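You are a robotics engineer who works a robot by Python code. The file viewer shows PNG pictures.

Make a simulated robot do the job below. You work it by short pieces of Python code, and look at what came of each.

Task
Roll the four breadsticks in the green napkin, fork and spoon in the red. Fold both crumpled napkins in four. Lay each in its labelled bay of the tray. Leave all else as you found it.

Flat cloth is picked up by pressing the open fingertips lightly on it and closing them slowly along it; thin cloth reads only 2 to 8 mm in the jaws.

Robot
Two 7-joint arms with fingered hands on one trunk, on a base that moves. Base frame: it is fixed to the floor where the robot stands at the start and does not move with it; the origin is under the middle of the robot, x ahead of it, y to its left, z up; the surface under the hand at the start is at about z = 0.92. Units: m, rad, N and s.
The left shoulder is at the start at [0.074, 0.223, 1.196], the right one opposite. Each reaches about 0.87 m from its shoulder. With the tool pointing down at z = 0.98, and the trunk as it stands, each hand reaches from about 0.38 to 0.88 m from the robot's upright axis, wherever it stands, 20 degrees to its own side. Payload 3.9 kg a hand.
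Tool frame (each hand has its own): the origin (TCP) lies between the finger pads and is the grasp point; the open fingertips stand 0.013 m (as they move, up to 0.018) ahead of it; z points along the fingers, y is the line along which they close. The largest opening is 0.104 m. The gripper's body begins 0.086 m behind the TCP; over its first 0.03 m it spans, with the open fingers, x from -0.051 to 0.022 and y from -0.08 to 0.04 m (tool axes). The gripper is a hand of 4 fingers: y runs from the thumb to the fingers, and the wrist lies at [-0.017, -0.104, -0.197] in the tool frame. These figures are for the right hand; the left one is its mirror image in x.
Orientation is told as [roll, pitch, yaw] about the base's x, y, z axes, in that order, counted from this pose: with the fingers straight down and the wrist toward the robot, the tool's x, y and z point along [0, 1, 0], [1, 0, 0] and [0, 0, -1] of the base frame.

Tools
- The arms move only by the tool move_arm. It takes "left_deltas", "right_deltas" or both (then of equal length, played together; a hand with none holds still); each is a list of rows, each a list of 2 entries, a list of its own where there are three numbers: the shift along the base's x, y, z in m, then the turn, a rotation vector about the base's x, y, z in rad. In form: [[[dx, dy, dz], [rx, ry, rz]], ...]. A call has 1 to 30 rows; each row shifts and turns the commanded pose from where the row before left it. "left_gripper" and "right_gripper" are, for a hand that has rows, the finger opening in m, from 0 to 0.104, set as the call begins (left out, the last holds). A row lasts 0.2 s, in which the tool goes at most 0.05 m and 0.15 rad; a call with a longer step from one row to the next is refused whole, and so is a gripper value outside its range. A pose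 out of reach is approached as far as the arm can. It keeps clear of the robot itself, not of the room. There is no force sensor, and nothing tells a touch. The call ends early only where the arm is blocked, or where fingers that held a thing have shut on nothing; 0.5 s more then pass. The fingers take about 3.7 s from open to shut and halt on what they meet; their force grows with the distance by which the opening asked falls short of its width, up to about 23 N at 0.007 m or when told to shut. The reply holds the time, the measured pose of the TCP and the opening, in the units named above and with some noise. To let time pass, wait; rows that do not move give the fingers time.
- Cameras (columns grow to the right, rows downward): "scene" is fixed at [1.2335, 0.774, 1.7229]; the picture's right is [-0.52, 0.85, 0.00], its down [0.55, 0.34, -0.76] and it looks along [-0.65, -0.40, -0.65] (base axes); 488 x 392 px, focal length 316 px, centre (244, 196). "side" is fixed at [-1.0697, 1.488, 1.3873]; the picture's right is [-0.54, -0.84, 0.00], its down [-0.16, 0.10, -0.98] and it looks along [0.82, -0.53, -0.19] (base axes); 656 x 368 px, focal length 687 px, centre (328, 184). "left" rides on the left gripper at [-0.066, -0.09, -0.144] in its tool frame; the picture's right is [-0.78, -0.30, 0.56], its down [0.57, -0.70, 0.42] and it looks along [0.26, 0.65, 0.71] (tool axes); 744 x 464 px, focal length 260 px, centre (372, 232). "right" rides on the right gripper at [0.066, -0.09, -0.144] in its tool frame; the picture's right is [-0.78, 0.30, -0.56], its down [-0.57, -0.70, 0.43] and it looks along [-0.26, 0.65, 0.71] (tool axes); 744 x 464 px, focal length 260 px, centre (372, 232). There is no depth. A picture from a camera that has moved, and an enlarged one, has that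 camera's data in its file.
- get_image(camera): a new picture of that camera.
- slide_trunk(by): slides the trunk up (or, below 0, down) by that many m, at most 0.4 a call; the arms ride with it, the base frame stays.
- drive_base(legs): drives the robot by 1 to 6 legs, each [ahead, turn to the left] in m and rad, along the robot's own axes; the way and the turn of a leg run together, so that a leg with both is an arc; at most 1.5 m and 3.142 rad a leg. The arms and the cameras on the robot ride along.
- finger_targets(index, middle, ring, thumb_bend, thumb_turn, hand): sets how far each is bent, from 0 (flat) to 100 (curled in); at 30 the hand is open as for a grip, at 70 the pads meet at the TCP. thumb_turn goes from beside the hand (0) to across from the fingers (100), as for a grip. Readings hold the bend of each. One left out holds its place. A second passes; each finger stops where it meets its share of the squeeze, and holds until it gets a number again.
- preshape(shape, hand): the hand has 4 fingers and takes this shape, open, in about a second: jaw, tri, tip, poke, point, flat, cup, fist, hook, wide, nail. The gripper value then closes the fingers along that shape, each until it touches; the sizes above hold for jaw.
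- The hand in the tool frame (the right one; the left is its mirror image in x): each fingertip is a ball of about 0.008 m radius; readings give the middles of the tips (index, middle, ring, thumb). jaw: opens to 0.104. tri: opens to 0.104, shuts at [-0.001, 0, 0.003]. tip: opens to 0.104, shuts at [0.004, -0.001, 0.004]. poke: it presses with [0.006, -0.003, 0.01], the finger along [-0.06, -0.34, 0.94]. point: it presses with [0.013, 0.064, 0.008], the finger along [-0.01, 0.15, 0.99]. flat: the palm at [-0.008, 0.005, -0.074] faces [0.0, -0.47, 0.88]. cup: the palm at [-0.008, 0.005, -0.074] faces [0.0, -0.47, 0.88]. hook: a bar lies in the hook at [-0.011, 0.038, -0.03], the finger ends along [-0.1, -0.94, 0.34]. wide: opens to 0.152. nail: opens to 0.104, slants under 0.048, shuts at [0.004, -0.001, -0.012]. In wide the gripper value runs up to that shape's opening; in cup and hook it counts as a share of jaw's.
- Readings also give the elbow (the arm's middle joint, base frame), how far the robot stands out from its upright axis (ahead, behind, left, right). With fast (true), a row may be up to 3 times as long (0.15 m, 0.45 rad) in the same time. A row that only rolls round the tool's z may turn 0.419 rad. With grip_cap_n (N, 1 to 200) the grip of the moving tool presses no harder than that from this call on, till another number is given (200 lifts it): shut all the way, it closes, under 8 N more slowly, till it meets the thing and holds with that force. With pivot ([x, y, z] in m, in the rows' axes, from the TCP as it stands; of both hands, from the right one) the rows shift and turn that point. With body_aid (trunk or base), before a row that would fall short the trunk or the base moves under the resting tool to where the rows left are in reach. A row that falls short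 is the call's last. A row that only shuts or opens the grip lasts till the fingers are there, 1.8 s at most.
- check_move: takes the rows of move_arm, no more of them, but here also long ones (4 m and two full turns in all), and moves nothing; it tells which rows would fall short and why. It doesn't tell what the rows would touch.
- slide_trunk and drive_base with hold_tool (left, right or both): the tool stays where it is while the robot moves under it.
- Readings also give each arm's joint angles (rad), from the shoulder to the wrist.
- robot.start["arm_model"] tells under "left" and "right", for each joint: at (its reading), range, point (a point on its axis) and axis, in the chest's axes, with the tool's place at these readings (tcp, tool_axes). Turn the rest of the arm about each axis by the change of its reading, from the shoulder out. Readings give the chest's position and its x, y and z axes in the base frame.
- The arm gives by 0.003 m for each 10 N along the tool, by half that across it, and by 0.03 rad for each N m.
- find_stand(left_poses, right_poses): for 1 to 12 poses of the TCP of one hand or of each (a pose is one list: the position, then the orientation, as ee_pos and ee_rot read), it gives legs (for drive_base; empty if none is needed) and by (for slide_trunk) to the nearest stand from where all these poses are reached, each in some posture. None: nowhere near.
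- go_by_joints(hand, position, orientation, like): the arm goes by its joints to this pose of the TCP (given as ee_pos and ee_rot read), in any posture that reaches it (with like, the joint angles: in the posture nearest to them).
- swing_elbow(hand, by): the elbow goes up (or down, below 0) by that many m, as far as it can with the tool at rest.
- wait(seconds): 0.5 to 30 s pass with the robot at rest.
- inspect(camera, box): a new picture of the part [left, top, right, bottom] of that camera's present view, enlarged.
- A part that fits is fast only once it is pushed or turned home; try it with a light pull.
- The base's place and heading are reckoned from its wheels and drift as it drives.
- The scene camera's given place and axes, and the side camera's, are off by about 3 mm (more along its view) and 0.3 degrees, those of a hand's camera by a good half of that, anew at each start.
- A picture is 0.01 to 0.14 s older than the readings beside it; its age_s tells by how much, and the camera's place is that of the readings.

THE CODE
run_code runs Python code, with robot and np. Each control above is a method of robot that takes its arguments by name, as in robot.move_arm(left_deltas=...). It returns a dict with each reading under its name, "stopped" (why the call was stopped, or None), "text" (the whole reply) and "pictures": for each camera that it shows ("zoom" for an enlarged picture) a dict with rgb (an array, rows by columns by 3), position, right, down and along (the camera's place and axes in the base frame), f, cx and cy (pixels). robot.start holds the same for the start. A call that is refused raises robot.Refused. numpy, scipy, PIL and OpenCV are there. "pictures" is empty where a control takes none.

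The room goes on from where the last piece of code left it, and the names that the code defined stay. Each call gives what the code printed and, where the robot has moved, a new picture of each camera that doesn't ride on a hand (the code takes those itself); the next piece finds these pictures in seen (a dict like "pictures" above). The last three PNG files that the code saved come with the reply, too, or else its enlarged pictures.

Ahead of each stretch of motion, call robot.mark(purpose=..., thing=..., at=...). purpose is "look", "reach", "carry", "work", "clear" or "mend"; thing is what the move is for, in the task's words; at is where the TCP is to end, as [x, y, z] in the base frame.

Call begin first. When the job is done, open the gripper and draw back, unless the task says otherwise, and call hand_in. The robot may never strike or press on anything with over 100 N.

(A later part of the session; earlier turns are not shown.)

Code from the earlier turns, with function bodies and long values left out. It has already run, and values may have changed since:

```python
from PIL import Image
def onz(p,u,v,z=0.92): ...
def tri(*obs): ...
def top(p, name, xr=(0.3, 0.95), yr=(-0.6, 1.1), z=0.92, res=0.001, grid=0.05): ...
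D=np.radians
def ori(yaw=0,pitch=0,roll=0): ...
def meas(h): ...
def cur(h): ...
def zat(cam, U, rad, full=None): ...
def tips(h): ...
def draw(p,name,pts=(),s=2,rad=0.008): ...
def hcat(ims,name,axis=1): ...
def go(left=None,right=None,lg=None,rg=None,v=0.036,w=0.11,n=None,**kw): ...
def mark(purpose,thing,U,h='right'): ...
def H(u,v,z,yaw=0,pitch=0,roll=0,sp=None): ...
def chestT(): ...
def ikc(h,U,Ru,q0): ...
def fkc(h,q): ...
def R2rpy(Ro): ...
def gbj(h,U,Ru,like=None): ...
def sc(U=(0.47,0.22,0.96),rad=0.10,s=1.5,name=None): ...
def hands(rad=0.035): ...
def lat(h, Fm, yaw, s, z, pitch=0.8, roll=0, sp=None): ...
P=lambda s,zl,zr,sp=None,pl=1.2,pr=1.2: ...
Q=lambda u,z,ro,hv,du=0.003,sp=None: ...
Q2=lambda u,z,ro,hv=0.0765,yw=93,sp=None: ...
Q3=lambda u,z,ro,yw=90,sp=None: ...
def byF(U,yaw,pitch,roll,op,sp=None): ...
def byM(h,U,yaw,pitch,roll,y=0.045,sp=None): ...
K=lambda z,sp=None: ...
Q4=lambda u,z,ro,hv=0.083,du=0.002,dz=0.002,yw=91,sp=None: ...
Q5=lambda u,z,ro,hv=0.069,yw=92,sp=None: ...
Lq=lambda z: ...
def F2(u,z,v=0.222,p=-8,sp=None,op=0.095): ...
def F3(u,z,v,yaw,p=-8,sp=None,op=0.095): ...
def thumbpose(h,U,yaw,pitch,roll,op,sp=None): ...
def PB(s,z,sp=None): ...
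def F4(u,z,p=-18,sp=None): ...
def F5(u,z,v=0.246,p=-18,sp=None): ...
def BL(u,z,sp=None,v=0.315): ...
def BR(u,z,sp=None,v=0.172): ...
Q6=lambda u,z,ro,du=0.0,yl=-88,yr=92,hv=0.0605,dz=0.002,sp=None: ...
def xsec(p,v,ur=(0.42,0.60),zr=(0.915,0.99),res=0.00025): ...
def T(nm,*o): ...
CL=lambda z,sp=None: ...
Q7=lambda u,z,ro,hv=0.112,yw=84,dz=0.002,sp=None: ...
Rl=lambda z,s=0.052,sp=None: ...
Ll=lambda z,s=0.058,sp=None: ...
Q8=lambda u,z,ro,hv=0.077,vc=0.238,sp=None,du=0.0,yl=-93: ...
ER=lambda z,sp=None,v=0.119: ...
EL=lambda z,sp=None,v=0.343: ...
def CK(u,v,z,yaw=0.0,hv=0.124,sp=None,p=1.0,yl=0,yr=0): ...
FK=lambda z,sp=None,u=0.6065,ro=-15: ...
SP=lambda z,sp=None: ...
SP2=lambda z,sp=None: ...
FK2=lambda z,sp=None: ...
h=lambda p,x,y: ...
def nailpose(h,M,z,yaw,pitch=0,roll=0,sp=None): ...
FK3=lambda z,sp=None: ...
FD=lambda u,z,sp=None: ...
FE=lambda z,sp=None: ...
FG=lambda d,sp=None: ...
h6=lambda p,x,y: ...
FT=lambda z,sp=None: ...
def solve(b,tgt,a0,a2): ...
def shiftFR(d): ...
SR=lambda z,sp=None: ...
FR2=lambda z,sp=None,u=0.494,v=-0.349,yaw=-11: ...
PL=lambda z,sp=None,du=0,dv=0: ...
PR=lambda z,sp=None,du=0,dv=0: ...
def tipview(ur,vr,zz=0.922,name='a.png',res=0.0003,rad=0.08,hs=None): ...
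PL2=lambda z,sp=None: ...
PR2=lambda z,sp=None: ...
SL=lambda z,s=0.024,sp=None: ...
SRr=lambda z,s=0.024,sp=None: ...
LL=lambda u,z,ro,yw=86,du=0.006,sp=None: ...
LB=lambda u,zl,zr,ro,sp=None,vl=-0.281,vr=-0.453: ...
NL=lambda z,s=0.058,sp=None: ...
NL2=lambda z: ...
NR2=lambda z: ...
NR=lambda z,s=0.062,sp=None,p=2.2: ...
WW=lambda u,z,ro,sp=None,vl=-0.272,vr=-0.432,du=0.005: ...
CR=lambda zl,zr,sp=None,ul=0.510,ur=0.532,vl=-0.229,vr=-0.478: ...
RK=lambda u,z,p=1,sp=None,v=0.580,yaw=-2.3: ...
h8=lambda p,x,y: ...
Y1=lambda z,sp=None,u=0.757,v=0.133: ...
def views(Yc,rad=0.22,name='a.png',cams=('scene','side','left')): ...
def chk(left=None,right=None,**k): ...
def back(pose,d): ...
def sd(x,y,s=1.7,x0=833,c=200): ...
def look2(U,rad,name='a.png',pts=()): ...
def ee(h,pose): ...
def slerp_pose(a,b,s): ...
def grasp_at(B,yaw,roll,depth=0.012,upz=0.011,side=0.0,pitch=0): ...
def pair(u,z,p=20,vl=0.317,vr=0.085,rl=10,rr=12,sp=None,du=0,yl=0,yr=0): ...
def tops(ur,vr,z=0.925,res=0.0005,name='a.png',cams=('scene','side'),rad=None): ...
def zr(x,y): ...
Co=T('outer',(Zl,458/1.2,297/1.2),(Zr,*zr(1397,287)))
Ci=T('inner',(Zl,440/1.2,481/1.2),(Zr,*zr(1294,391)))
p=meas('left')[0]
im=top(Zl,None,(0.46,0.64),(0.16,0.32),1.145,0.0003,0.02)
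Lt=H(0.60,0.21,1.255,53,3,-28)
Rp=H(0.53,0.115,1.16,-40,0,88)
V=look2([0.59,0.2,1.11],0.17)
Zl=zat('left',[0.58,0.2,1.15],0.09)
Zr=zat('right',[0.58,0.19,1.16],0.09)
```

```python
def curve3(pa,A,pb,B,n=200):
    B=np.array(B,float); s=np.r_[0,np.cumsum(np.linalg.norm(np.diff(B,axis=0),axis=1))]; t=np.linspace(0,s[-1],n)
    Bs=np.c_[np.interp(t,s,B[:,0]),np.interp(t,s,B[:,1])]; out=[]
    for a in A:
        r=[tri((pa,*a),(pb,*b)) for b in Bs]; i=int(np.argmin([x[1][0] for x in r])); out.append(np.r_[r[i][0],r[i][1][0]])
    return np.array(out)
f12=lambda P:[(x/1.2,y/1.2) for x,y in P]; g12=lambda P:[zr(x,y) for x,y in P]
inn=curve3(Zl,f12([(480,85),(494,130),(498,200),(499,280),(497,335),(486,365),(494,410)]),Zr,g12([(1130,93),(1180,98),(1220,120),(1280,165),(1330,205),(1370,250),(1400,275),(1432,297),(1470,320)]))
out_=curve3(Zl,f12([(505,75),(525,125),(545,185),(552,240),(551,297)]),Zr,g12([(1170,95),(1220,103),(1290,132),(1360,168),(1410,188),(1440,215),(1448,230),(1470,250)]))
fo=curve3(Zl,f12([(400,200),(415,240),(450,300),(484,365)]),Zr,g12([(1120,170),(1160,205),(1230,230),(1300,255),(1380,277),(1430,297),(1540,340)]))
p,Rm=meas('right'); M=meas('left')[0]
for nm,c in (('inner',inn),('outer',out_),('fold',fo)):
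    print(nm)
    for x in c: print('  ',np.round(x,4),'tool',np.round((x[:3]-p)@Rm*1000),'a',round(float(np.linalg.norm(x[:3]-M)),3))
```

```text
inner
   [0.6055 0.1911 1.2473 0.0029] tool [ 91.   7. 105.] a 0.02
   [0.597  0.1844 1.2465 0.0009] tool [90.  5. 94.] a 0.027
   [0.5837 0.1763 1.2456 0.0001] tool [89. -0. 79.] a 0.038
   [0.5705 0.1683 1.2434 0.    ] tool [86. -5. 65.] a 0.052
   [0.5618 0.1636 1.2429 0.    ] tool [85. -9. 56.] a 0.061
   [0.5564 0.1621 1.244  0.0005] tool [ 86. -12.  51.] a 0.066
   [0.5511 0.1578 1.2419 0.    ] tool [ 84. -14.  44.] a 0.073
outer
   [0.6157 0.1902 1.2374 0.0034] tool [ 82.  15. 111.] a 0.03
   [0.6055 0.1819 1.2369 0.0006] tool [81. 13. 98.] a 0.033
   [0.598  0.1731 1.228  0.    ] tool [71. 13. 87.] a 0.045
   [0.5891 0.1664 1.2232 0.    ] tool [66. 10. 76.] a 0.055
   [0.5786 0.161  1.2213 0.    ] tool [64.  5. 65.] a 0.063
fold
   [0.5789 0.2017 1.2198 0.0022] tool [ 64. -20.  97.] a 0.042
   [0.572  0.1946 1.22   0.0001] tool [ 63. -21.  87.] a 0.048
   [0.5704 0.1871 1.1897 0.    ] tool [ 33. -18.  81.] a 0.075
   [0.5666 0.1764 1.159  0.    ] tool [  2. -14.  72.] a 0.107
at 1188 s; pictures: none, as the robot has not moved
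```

```python
Ze=zat('side',[0.58,0.2,1.18],0.08); Zl=zat('left',[0.58,0.2,1.15],0.09); Zr=zat('right',[0.58,0.19,1.16],0.09)
E=V['side']
sin_=[sd(*q) for q in [(1178,80),(1195,108),(1213,150),(1228,195),(1240,235),(1257,270)]]
sfo=[sd(*q) for q in [(1172,95),(1200,165),(1243,272),(1288,380),(1332,498)]]
inn=curve3(E,sin_,Zr,g12([(1130,93),(1180,98),(1220,120),(1280,165),(1330,205),(1370,250),(1400,275),(1432,297),(1470,320)]))
inn2=curve3(E,sin_,Zl,f12([(440,28),(462,50),(480,85),(494,130),(498,200),(499,280),(497,335),(486,365),(494,410)]))
fo=curve3(E,sfo,Zr,g12([(1120,170),(1160,205),(1230,230),(1300,255),(1380,277),(1430,297),(1540,340),(1785,440)]))
for nm,c in (('inner r',inn),('inner l',inn2),('fold',fo)):
    print(nm)
    for x in c: print('  ',np.round(x,4),'tool',np.round((x[:3]-p)@Rm*1000),'a',round(float(np.linalg.norm(x[:3]-M)),3))
for zz in (1.125,1.13,1.135): print('outer corner',np.round(onz(Zl,551/1.2,297/1.2,zz),4),np.round((onz(Zl,551/1.2,297/1.2,zz)-p)@Rm*1000),np.linalg.norm(onz(Zl,551/1.2,297/1.2,zz)-M))
hcat([draw(Zl,None,[],1.2),draw(Zr,None,[],1.2)],'b.png'); draw(Ze,'a.png',[],1.5)
```

```text
inner r
   [0.6151 0.1851 1.2339 0.    ] tool [ 78.  18. 107.] a 0.035
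   [0.6069 0.1801 1.2187 0.0001] tool [62. 15. 98.] a 0.047
   [0.5963 0.1769 1.1965 0.    ] tool [40.  9. 90.] a 0.067
   [0.5861 0.1756 1.1724 0.0001] tool [16.  2. 83.] a 0.09
   [0.5765 0.1763 1.1515 0.    ] tool [-6. -6. 78.] a 0.111
   [0.5672 0.1724 1.1328 0.0001] tool [-25. -11.  70.] a 0.132
inner l
   [0.6065 0.1948 1.2349 0.0001] tool [ 79.   5. 109.] a 0.025
   [0.5996 0.1884 1.2197 0.    ] tool [ 64.   4. 100.] a 0.041
   [0.5904 0.1835 1.1972 0.0001] tool [41. -0. 91.] a 0.064
   [0.5822 0.1801 1.1732 0.    ] tool [16. -4. 84.] a 0.089
   [0.5749 0.1782 1.1518 0.0001] tool [-5. -9. 79.] a 0.111
   [0.5651 0.1752 1.1334 0.0001] tool [-24. -14.  71.] a 0.131
fold
   [0.5976 0.2093 1.2281 0.    ] tool [ 72. -11. 114.] a 0.027
   [0.5867 0.1983 1.1905 0.0001] tool [ 34. -12. 100.] a 0.067
   [0.5742 0.1762 1.1316 0.0002] tool [-25.  -8.  77.] a 0.13
   [0.5582 0.1555 1.0714 0.    ] tool [-87.  -7.  54.] a 0.196
   [0.5458 0.1385 1.0096 0.0067] tool [-149.   -6.   35.] a 0.261
outer corner [0.601  0.1735 1.125 ] [-32.  14.  93.] 0.13474397046578443
outer corner [0.5999 0.1729 1.13  ] [-27.  14.  91.] 0.13011559488404092
outer corner [0.5987 0.1722 1.135 ] [-22.  13.  90.] 0.1255298670706906
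at 1191 s; pictures: b.png, a.png
```

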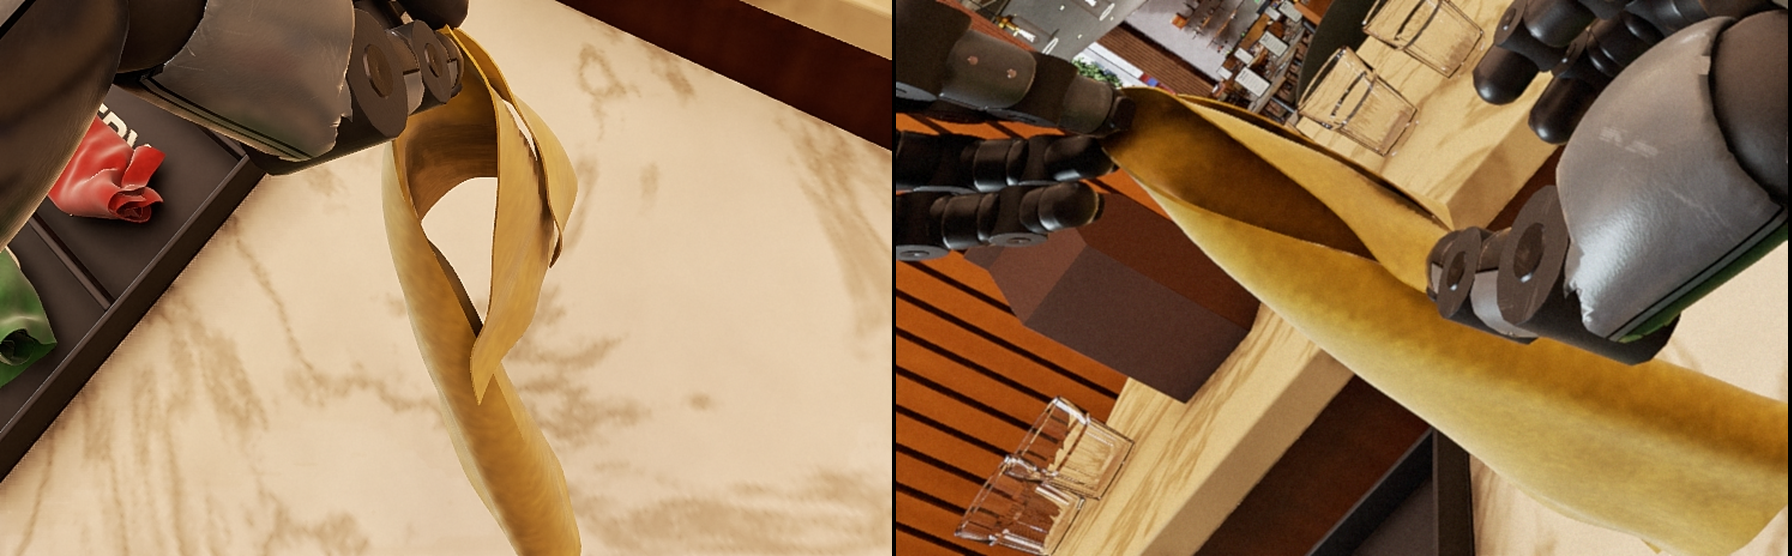

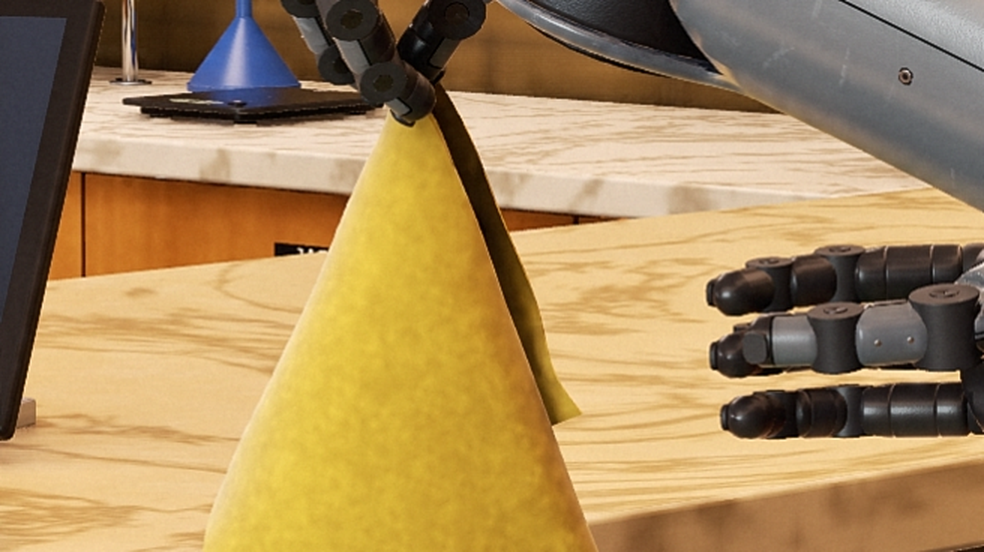

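```python
p,Rm=meas('right')
def tl(x,y,z): return (tuple(p+Rm@np.array([x,y,z])/1000),ori(-40,0,88))
W=[tl(20,13,55),tl(22,14,84),tl(22,21,100),tl(22,25,110)]
print(chk(None,W).split('\n')[0][:300])
go(None,W,rg=0.04,v=0.018)
Ze=zat('side',[0.59,0.2,1.18],0.08); Zl=zat('left',[0.59,0.19,1.16],0.08); Zr=zat('right',[0.60,0.19,1.18],0.07); Zs=zat('scene',[0.6,0.19,1.17],0.1)
hcat([draw(Zl,None,[],1.2),draw(Zr,None,[],1.2)],'b.png'); hcat([draw(Zs,None,[],1.4),draw(Ze,None,[],1.4)],'a.png')
```

```text
every row is in reach
right t=1196.2 [0.6218 0.1799 1.1784] [-39.9   0.1  88. ] err [ 0.5 -1.5  0.5] w 0.0393 bend [55.0, 55.0, 55.0, 55.0, 100.0] q [ 0.49  0.23 -0.39  1.9  -0.27 -0.83  2.15] elb [ 0.18 -0.04  0.96]
at 1197 s; pictures: scene, side, b.png, a.png
```

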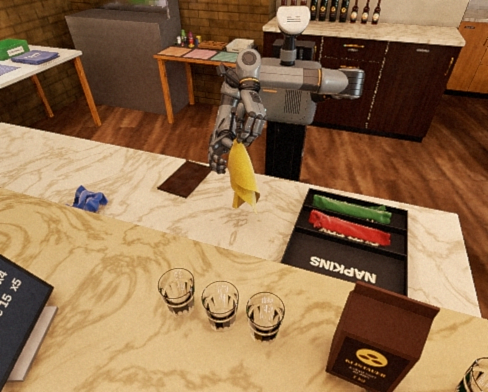

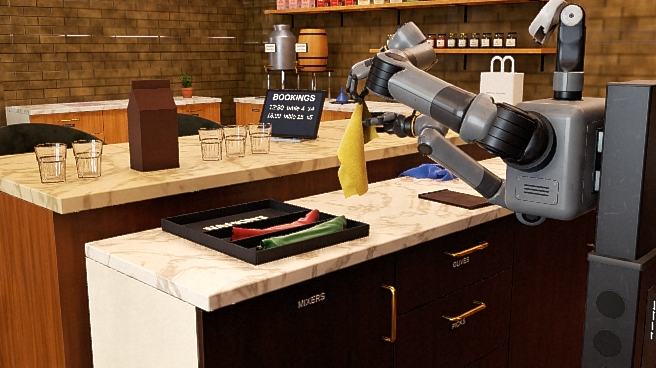

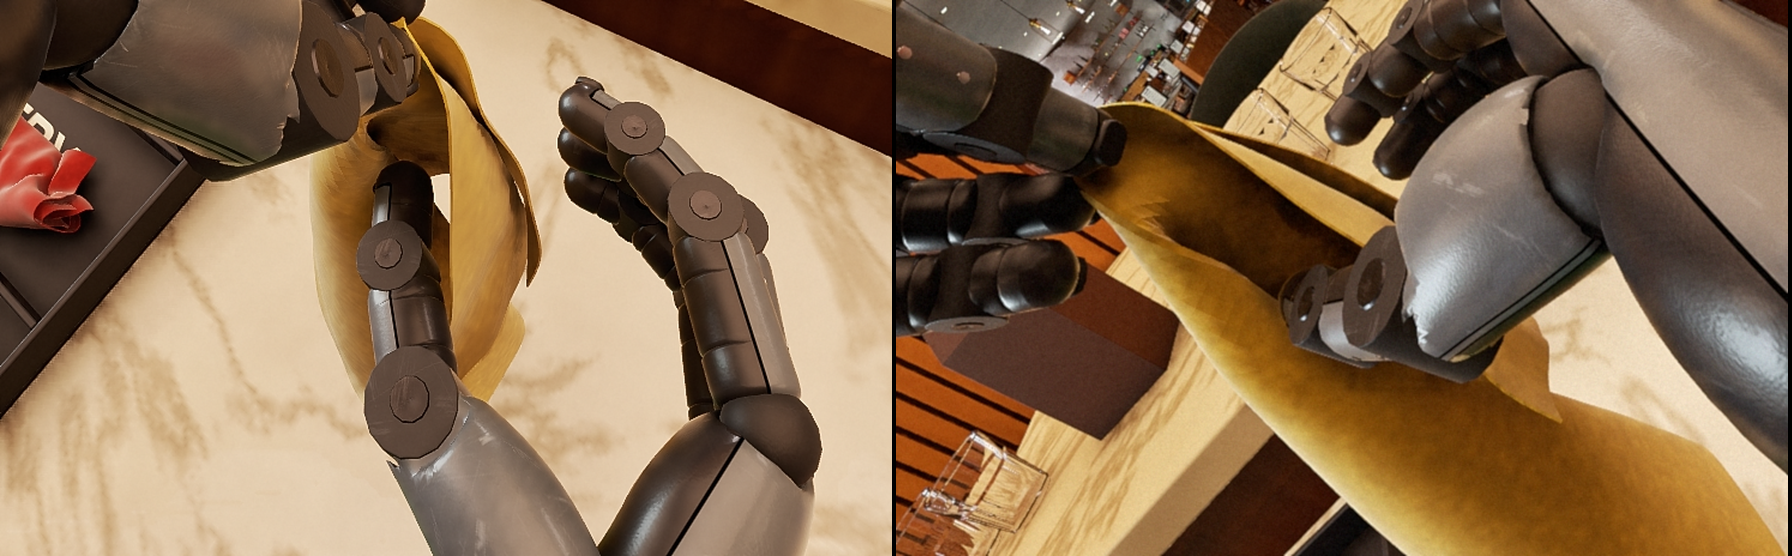

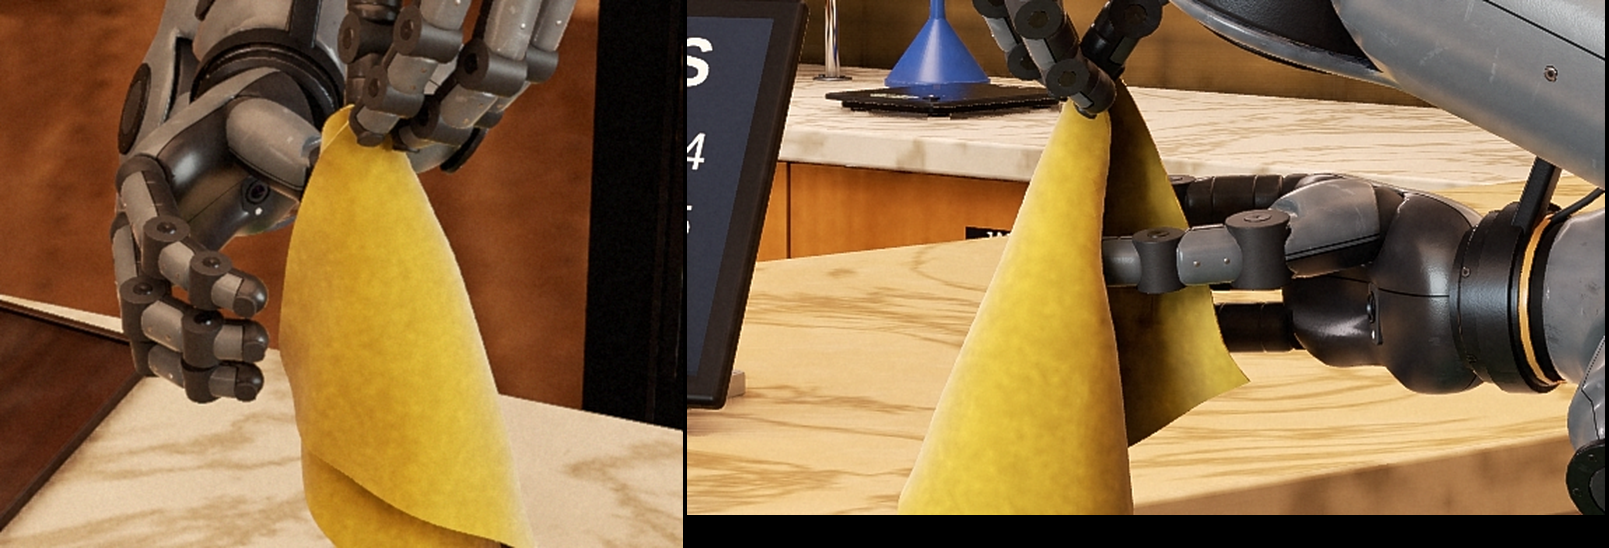

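```python
def rel(Mp,psi,lroll,e1,e2,dn,yrel,rroll,lp=3,rp=0):
    a=np.array([np.cos(D(psi)),np.sin(D(psi)),0]); b=np.array([np.sin(D(psi)),-np.cos(D(psi)),0])
    P=np.array(Mp)+a*e1+b*e2-[0,0,dn]
    return (H(*Mp,psi,lp,lroll),H(*P,psi+yrel,rp,rroll))
seq=[rel((0.59,0.228,1.257),40,-42,-0.004,0.058,0.078,-66,76),rel((0.578,0.248,1.26),24,-55,0.0,0.080,0.074,-34,60)]
c=chk([s[0] for s in seq],[s[1] for s in seq]); print(c.split('\n')[0][:300])
mark('work','yellow napkin free corners',seq[-1][1][0],'right')
if 'every row is in reach' in c: go([s[0] for s in seq],[s[1] for s in seq],rg=0.018,w=0.08)
def four(U,rad=0.08):
    U=np.array(U)
    Ze=zat('side',U,rad); Zl=zat('left',U,rad); Zr=zat('right',U,rad); Zs=zat('scene',U,rad*1.25)
    hcat([draw(Zl,None,[],1.2),draw(Zr,None,[],1.2)],'b.png'); hcat([draw(Zs,None,[],1.4),draw(Ze,None,[],1.4)],'a.png')
    return Zs,Ze,Zl,Zr
Zs,Ze,Zl,Zr=four(meas('right')[0]+[0,0.01,0])
```

```text
every row is in reach
left t=1202.9 [0.5785 0.2478 1.2593] [ 24.    3.  -55.1] err [ 0.5 -0.2 -0.7] w 0.0 bend [70.0, 69.0, 72.0, 70.0, 100.0] q [ 1.48  1.18 -1.12  2.    0.92 -0.89  2.15] elb [0.21 0.64 1.27]
right t=1202.9 [0.6111 0.1746 1.1857] [-9.8 -0.1 59.7] err [ 0.5 -0.4 -0.3] w 0.0165 bend [63.0, 63.0, 63.0, 63.0, 100.0] q [ 0.81  0.75 -0.39  1.9   0.9  -1.04  1.5 ] elb [ 0.24 -0.16  1.08]
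at 1203 s; pictures: scene, side, b.png, a.png
```

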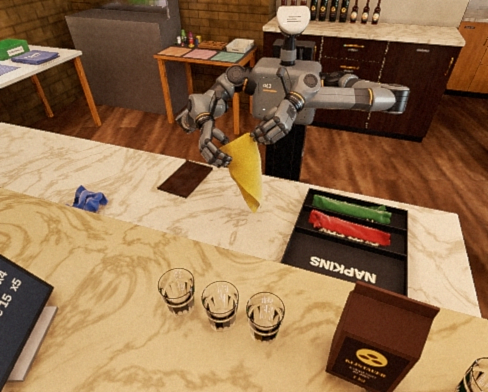

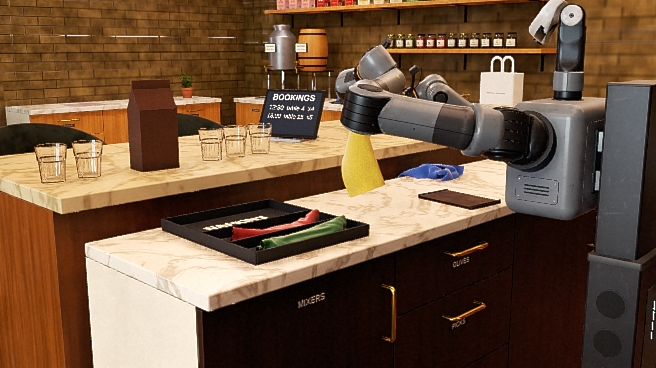

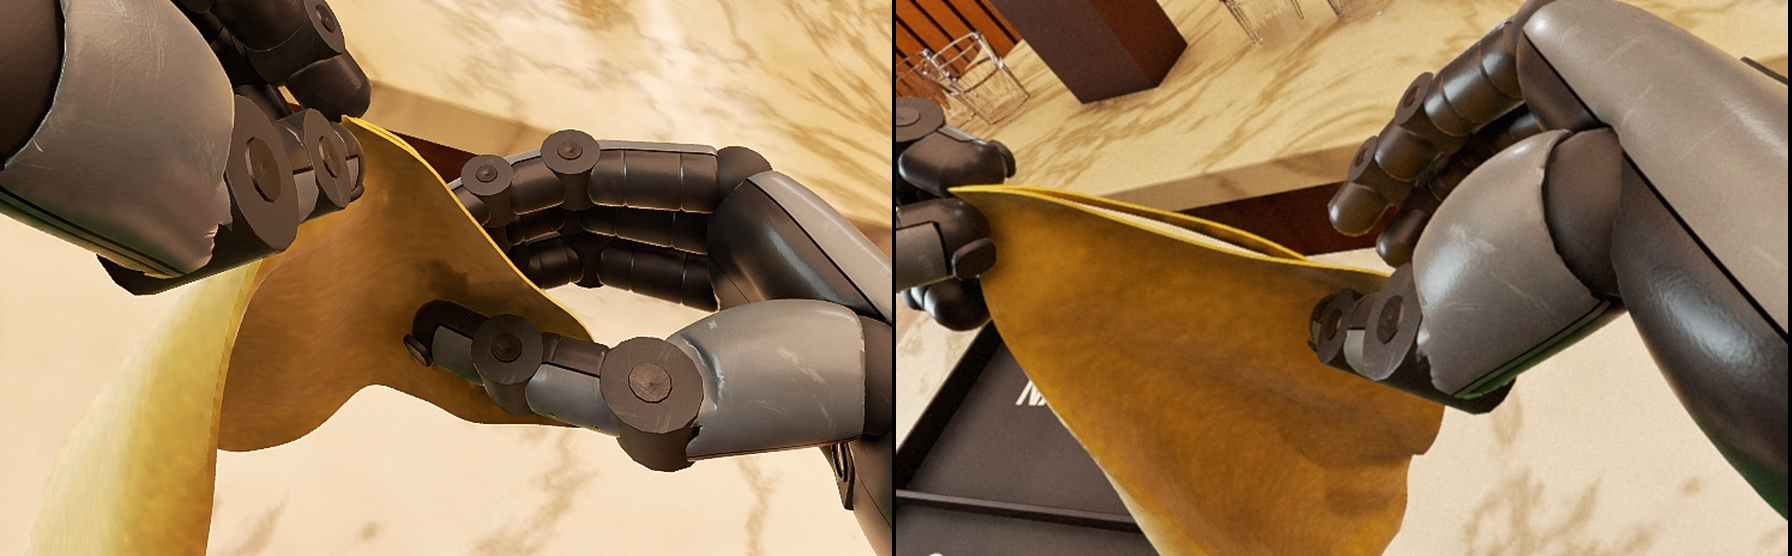

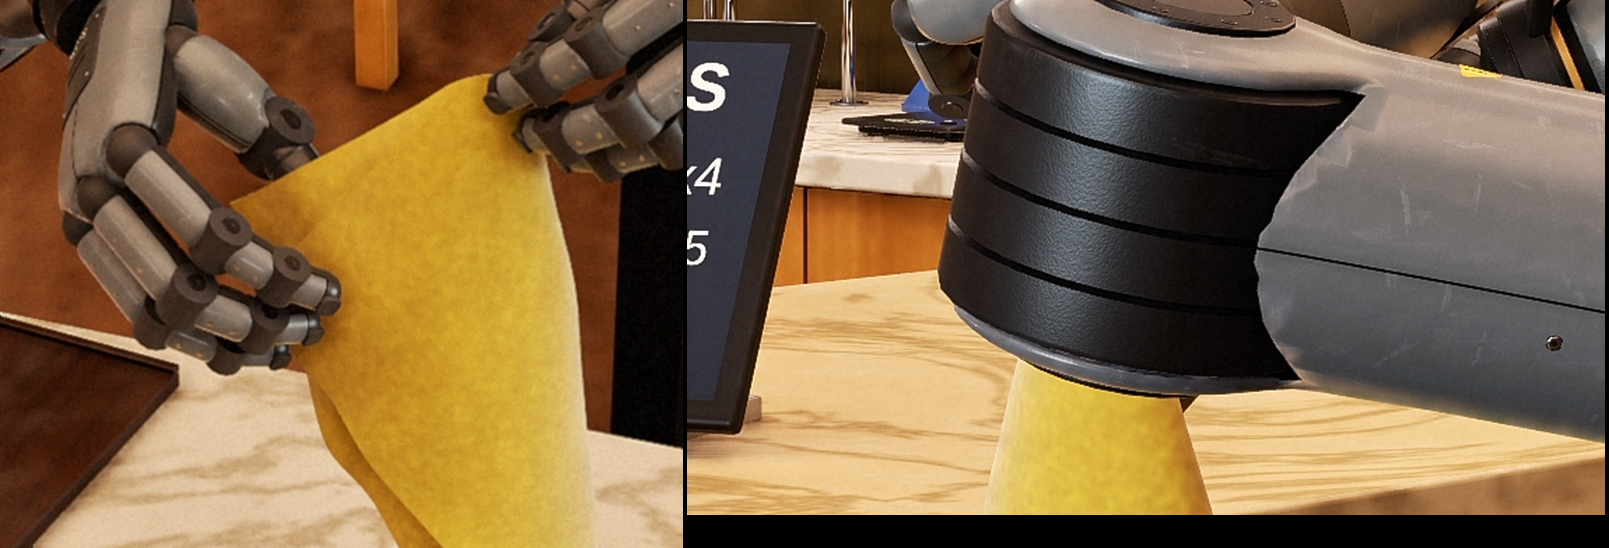

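```python
f14=lambda P:[(x/1.4,y/1.4) for x,y in P]
e=curve3(Zs,f14([(450,85),(400,115),(350,140),(300,166),(260,187),(231,202)]),Zl,f12([(345,118),(410,148),(450,190),(500,255),(550,300),(585,330),(620,390)]))
p,Rm=meas('right'); M=meas('left')[0]
for x in e: print(np.round(x,4),'tool',np.round((x[:3]-p)@Rm*1000),'a',round(float(np.linalg.norm(x[:3]-M)),3))
e=curve3(Zs,f14([(450,85),(400,115),(350,140),(300,166)]),Zr,g12([(955,188),(1050,195),(1150,222),(1250,255),(1320,265),(1385,274)]))
for x in e: print(np.round(x,4),'tool',np.round((x[:3]-p)@Rm*1000),'a',round(float(np.linalg.norm(x[:3]-M)),3))
```

```text
[0.5837 0.2177 1.2543 0.    ] tool [ 78. -35.  -2.] a 0.031
[0.5838 0.1987 1.2387 0.    ] tool [ 55. -31. -10.] a 0.053
[0.5845 0.1794 1.2253 0.    ] tool [ 34. -27. -20.] a 0.077
[0.5867 0.1601 1.212  0.    ] tool [ 13. -22. -29.] a 0.1
[0.5827 0.1421 1.1969 0.0005] tool [ -9. -22. -37.] a 0.123
[0.588  0.1342 1.1901 0.0029] tool [-18. -16. -40.] a 0.133
[0.5882 0.2193 1.257  0.0001] tool [ 82. -30.  -1.] a 0.03
[0.589  0.2006 1.242  0.    ] tool [ 60. -26.  -9.] a 0.051
[0.5874 0.1804 1.2271 0.0001] tool [ 37. -24. -19.] a 0.075
[0.59   0.1615 1.2141 0.    ] tool [ 16. -19. -29.] a 0.098
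at 1203 s; pictures: none, as the robot has not moved
```

```python
pc,Rc_=cur('right')
P=pc+Rc_@np.array([-0.010,-0.007,-0.021])
go(None,[H(*P,-2,0,50)],n=4)
Zl=zat('left',P+[0,0.01,0],0.06); Zs=zat('scene',P+[0,0.01,0],0.09)
hcat([draw(Zl,None,[],1.2),draw(Zs,None,[],1.4)],'a.png')
```

```text
right t=1208.2 [0.6008 0.1522 1.1876] [-1.8 -0.  50. ] err [ 1.2 -1.1 -0.2] w 0.0165 bend [63.0, 63.0, 63.0, 63.0, 100.0] q [ 0.89  0.83 -0.37  1.84  1.14 -1.16  1.25] elb [ 0.25 -0.17  1.11]
at 1208 s; pictures: scene, side, a.png
```

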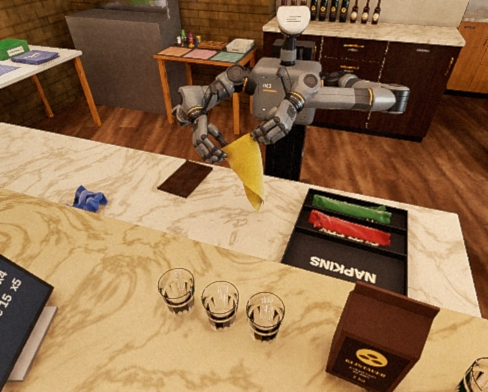

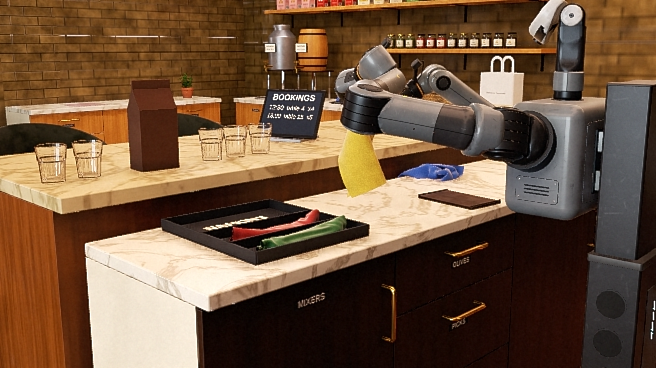

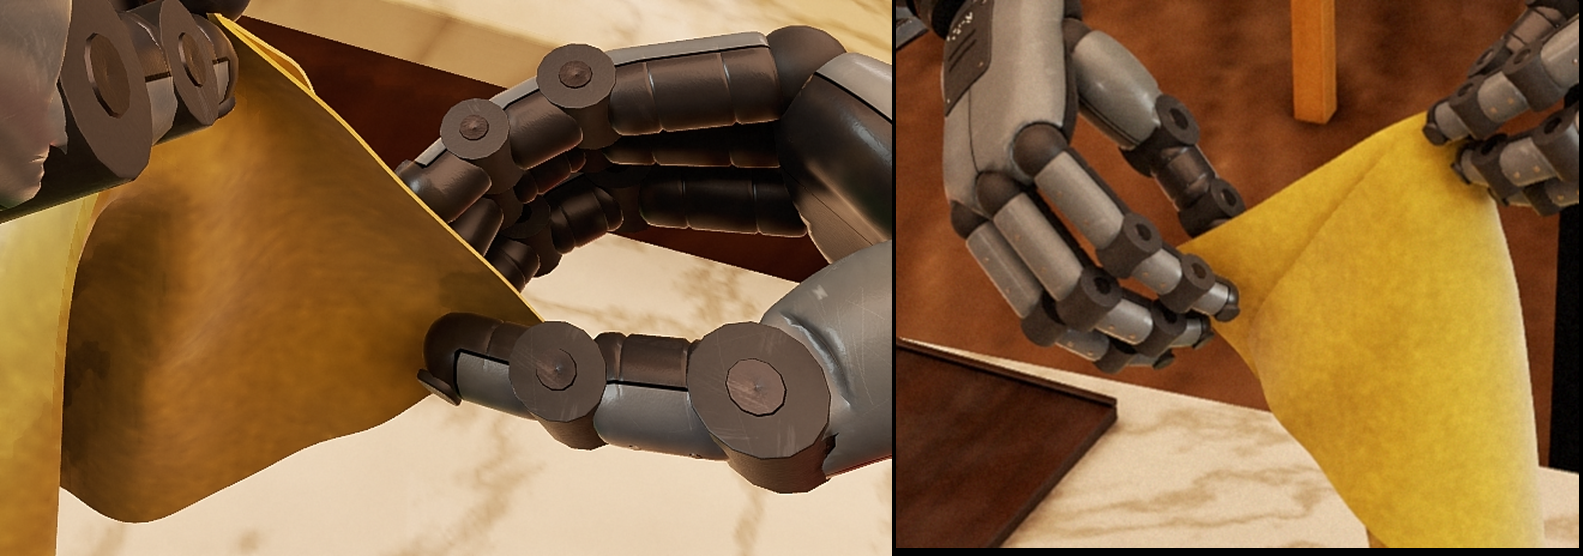

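```python
Zs=zat('scene',P+[0,0.02,-0.02],0.06); Zr=zat('right',P+[0,0.03,0.0],0.06)
hcat([draw(Zs,None,[],2.0),draw(Zr,None,[],1.2)],'a.png')
Ze=zat('side',[0.6,0.2,1.08],0.13); draw(Ze,'b.png',[],1.5)
```

```text
at 1209 s; pictures: a.png, b.png
```

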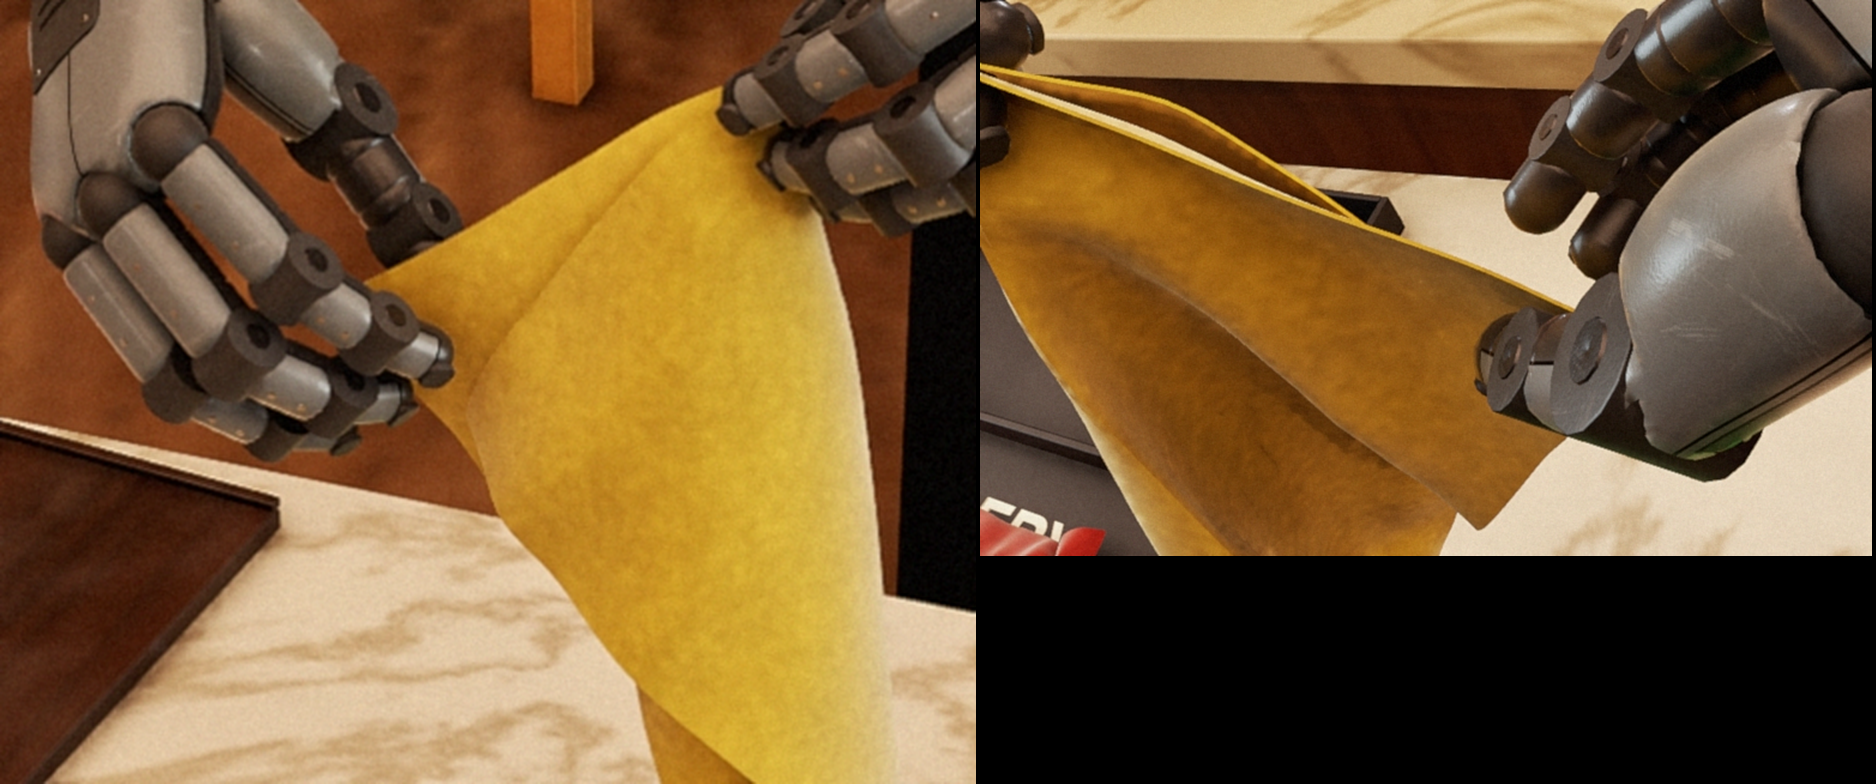

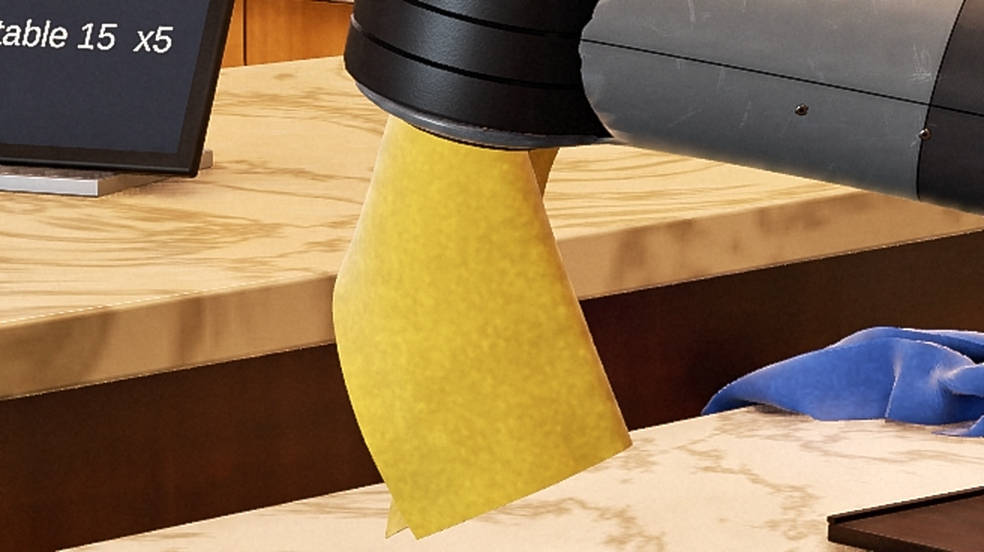

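```python
Lt=H(0.578,0.248,1.26,-5,3,-74); Rt=H(0.612,0.163,1.183,-2,0,48)
c=chk([Lt],[Rt]); print(c.split('\n')[0][:300])
if 'every row is in reach' in c: go([Lt],[Rt],rg=0.04,n=8)
Zs,Ze,Zl,Zr=four(meas('right')[0]+[-0.015,0.015,-0.01])
```

```text
every row is in reach
left t=1210.7 [0.5793 0.2471 1.2597] [ -4.9   3.  -74. ] err [ 1.3 -0.9 -0.3] w 0.0 bend [71.0, 70.0, 72.0, 70.0, 100.0] q [ 1.26  1.13 -0.86  1.75  1.96 -0.48  1.05] elb [0.21 0.65 1.22]
right t=1210.7 [0.6133 0.162  1.1827] [-1.8  0.1 47.9] err [ 1.3 -1.  -0.3] w 0.038 bend [55.0, 55.0, 54.0, 55.0, 100.0] q [ 0.94  0.8  -0.42  1.79  1.11 -1.16  1.23] elb [ 0.26 -0.16  1.12]
at 1211 s; pictures: scene, side, b.png, a.png
```

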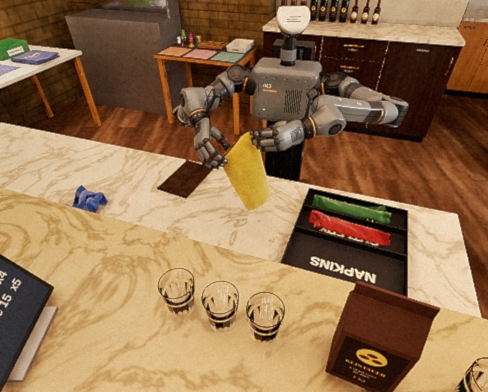

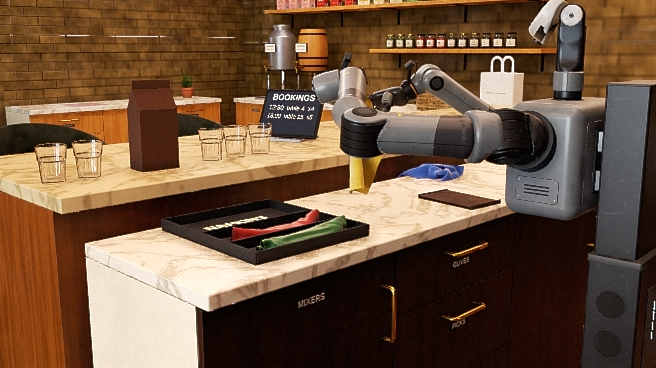

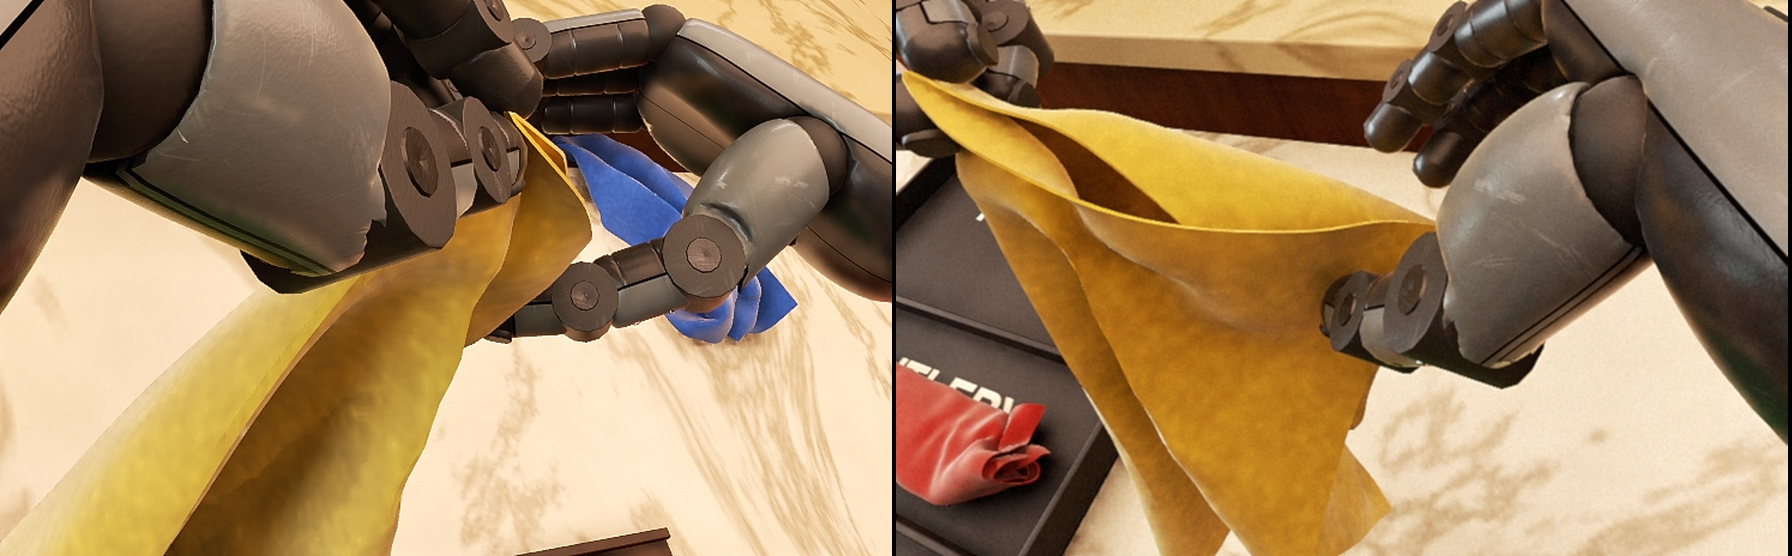

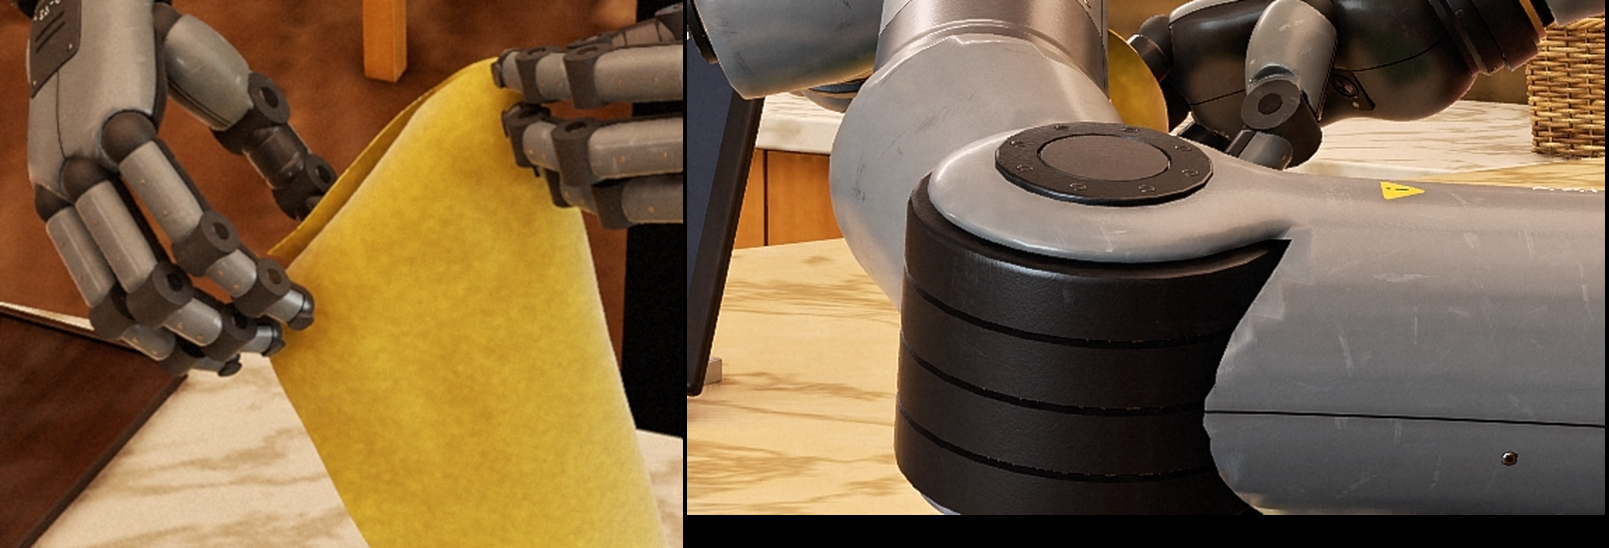

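```python
tp=tips('right'); p,Rm=meas('right')
Pc=tp[3]+Rm[:,1]*0.009
Zs=zat('scene',Pc+[0,0.0,0],0.05); Zr=zat('right',Pc+[0,0.01,0],0.04)
hcat([draw(Zs,None,[Pc,Pc+Rm[:,0]*0.004,tp[0],tp[1],tp[3]],2.0,0.004),draw(Zr,None,[Pc],1.2,0.004)],'a.png')
print(np.round(Pc,4),np.linalg.norm(Pc-meas('left')[0]))
```

```text
[0.5934 0.1658 1.1804] 0.11440324812020686
at 1214 s; pictures: a.png
```

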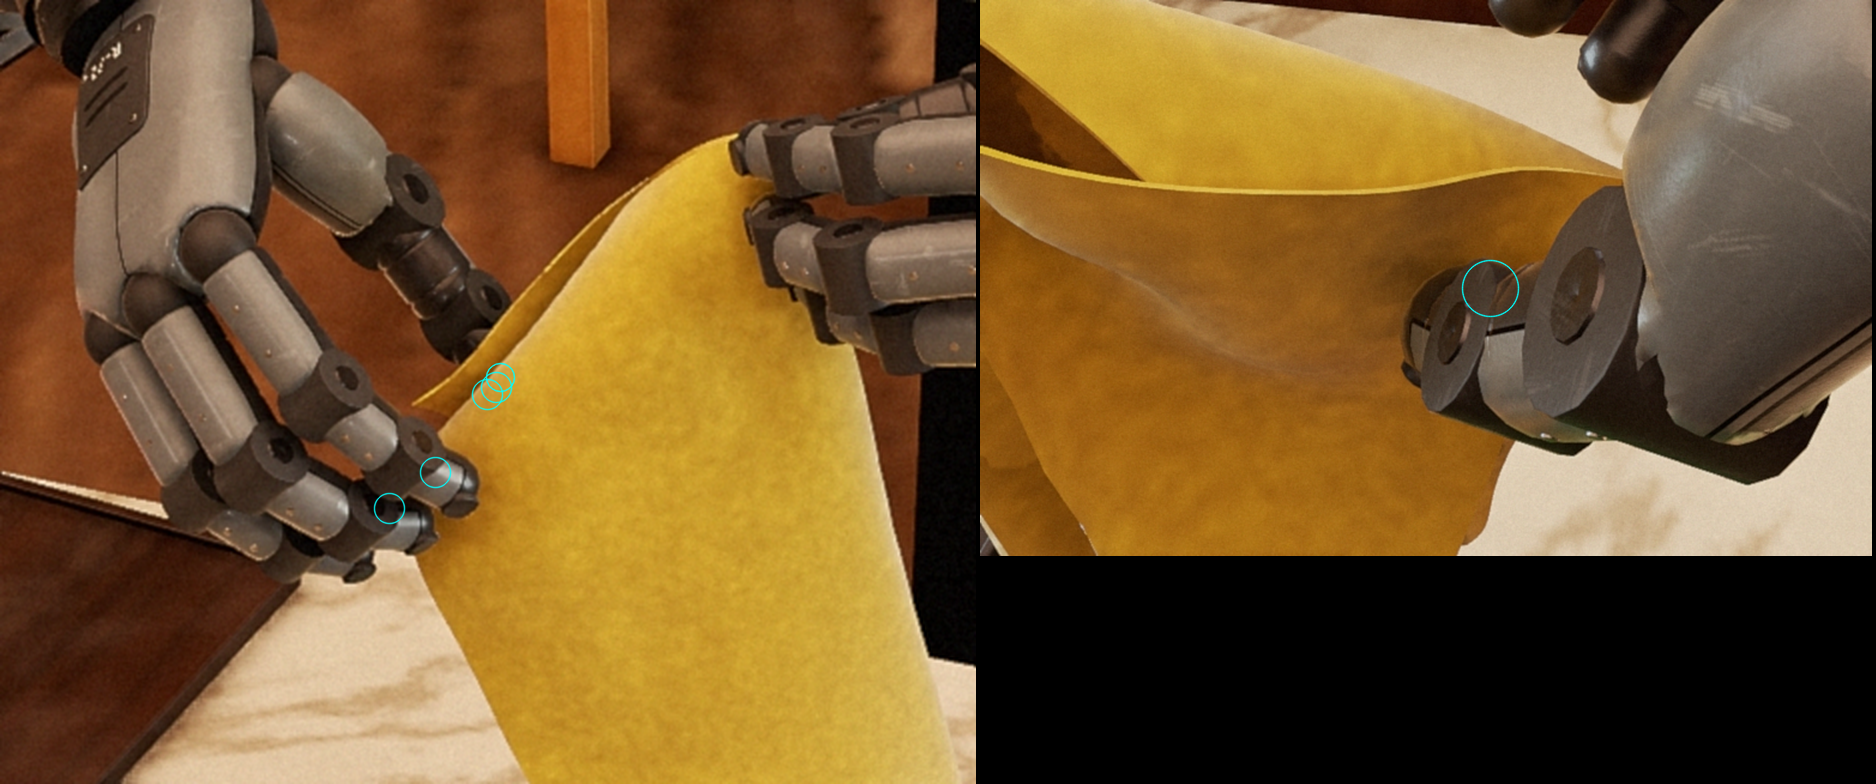

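```python
seq=[rel((0.582,0.242,1.259),22,-55,-0.002,0.075,0.078,-38,62),rel((0.59,0.228,1.257),42,-38,-0.008,0.046,0.082,-72,78)]
c=chk([s[0] for s in seq],[s[1] for s in seq]); print(c.split('\n')[0][:300])
mark('mend','yellow napkin free corners',seq[-1][1][0],'right')
if 'every row is in reach' in c: go([s[0] for s in seq],[s[1] for s in seq],w=0.09)
Zs,Ze,Zl,Zr=four(meas('right')[0]+[-0.015,0.015,-0.01])
```

```text
every row is in reach
left t=1220.3 [0.5903 0.2275 1.2565] [ 42.2   3.1 -37.8] err [ 0.3 -0.5 -0.5] w 0.0 bend [71.0, 70.0, 72.0, 70.0, 100.0] q [ 1.81  0.91 -1.31  1.8   1.05 -1.4   2.24] elb [0.25 0.56 1.32]
right t=1220.3 [0.6153 0.1869 1.1752] [-29.8  -0.   78. ] err [ 0.5 -1.5  0.2] w 0.038 bend [55.0, 55.0, 54.0, 55.0, 100.0] q [ 0.59  0.49 -0.44  1.98  0.14 -0.92  2.03] elb [ 0.21 -0.11  1.  ]
at 1221 s; pictures: scene, side, b.png, a.png
```

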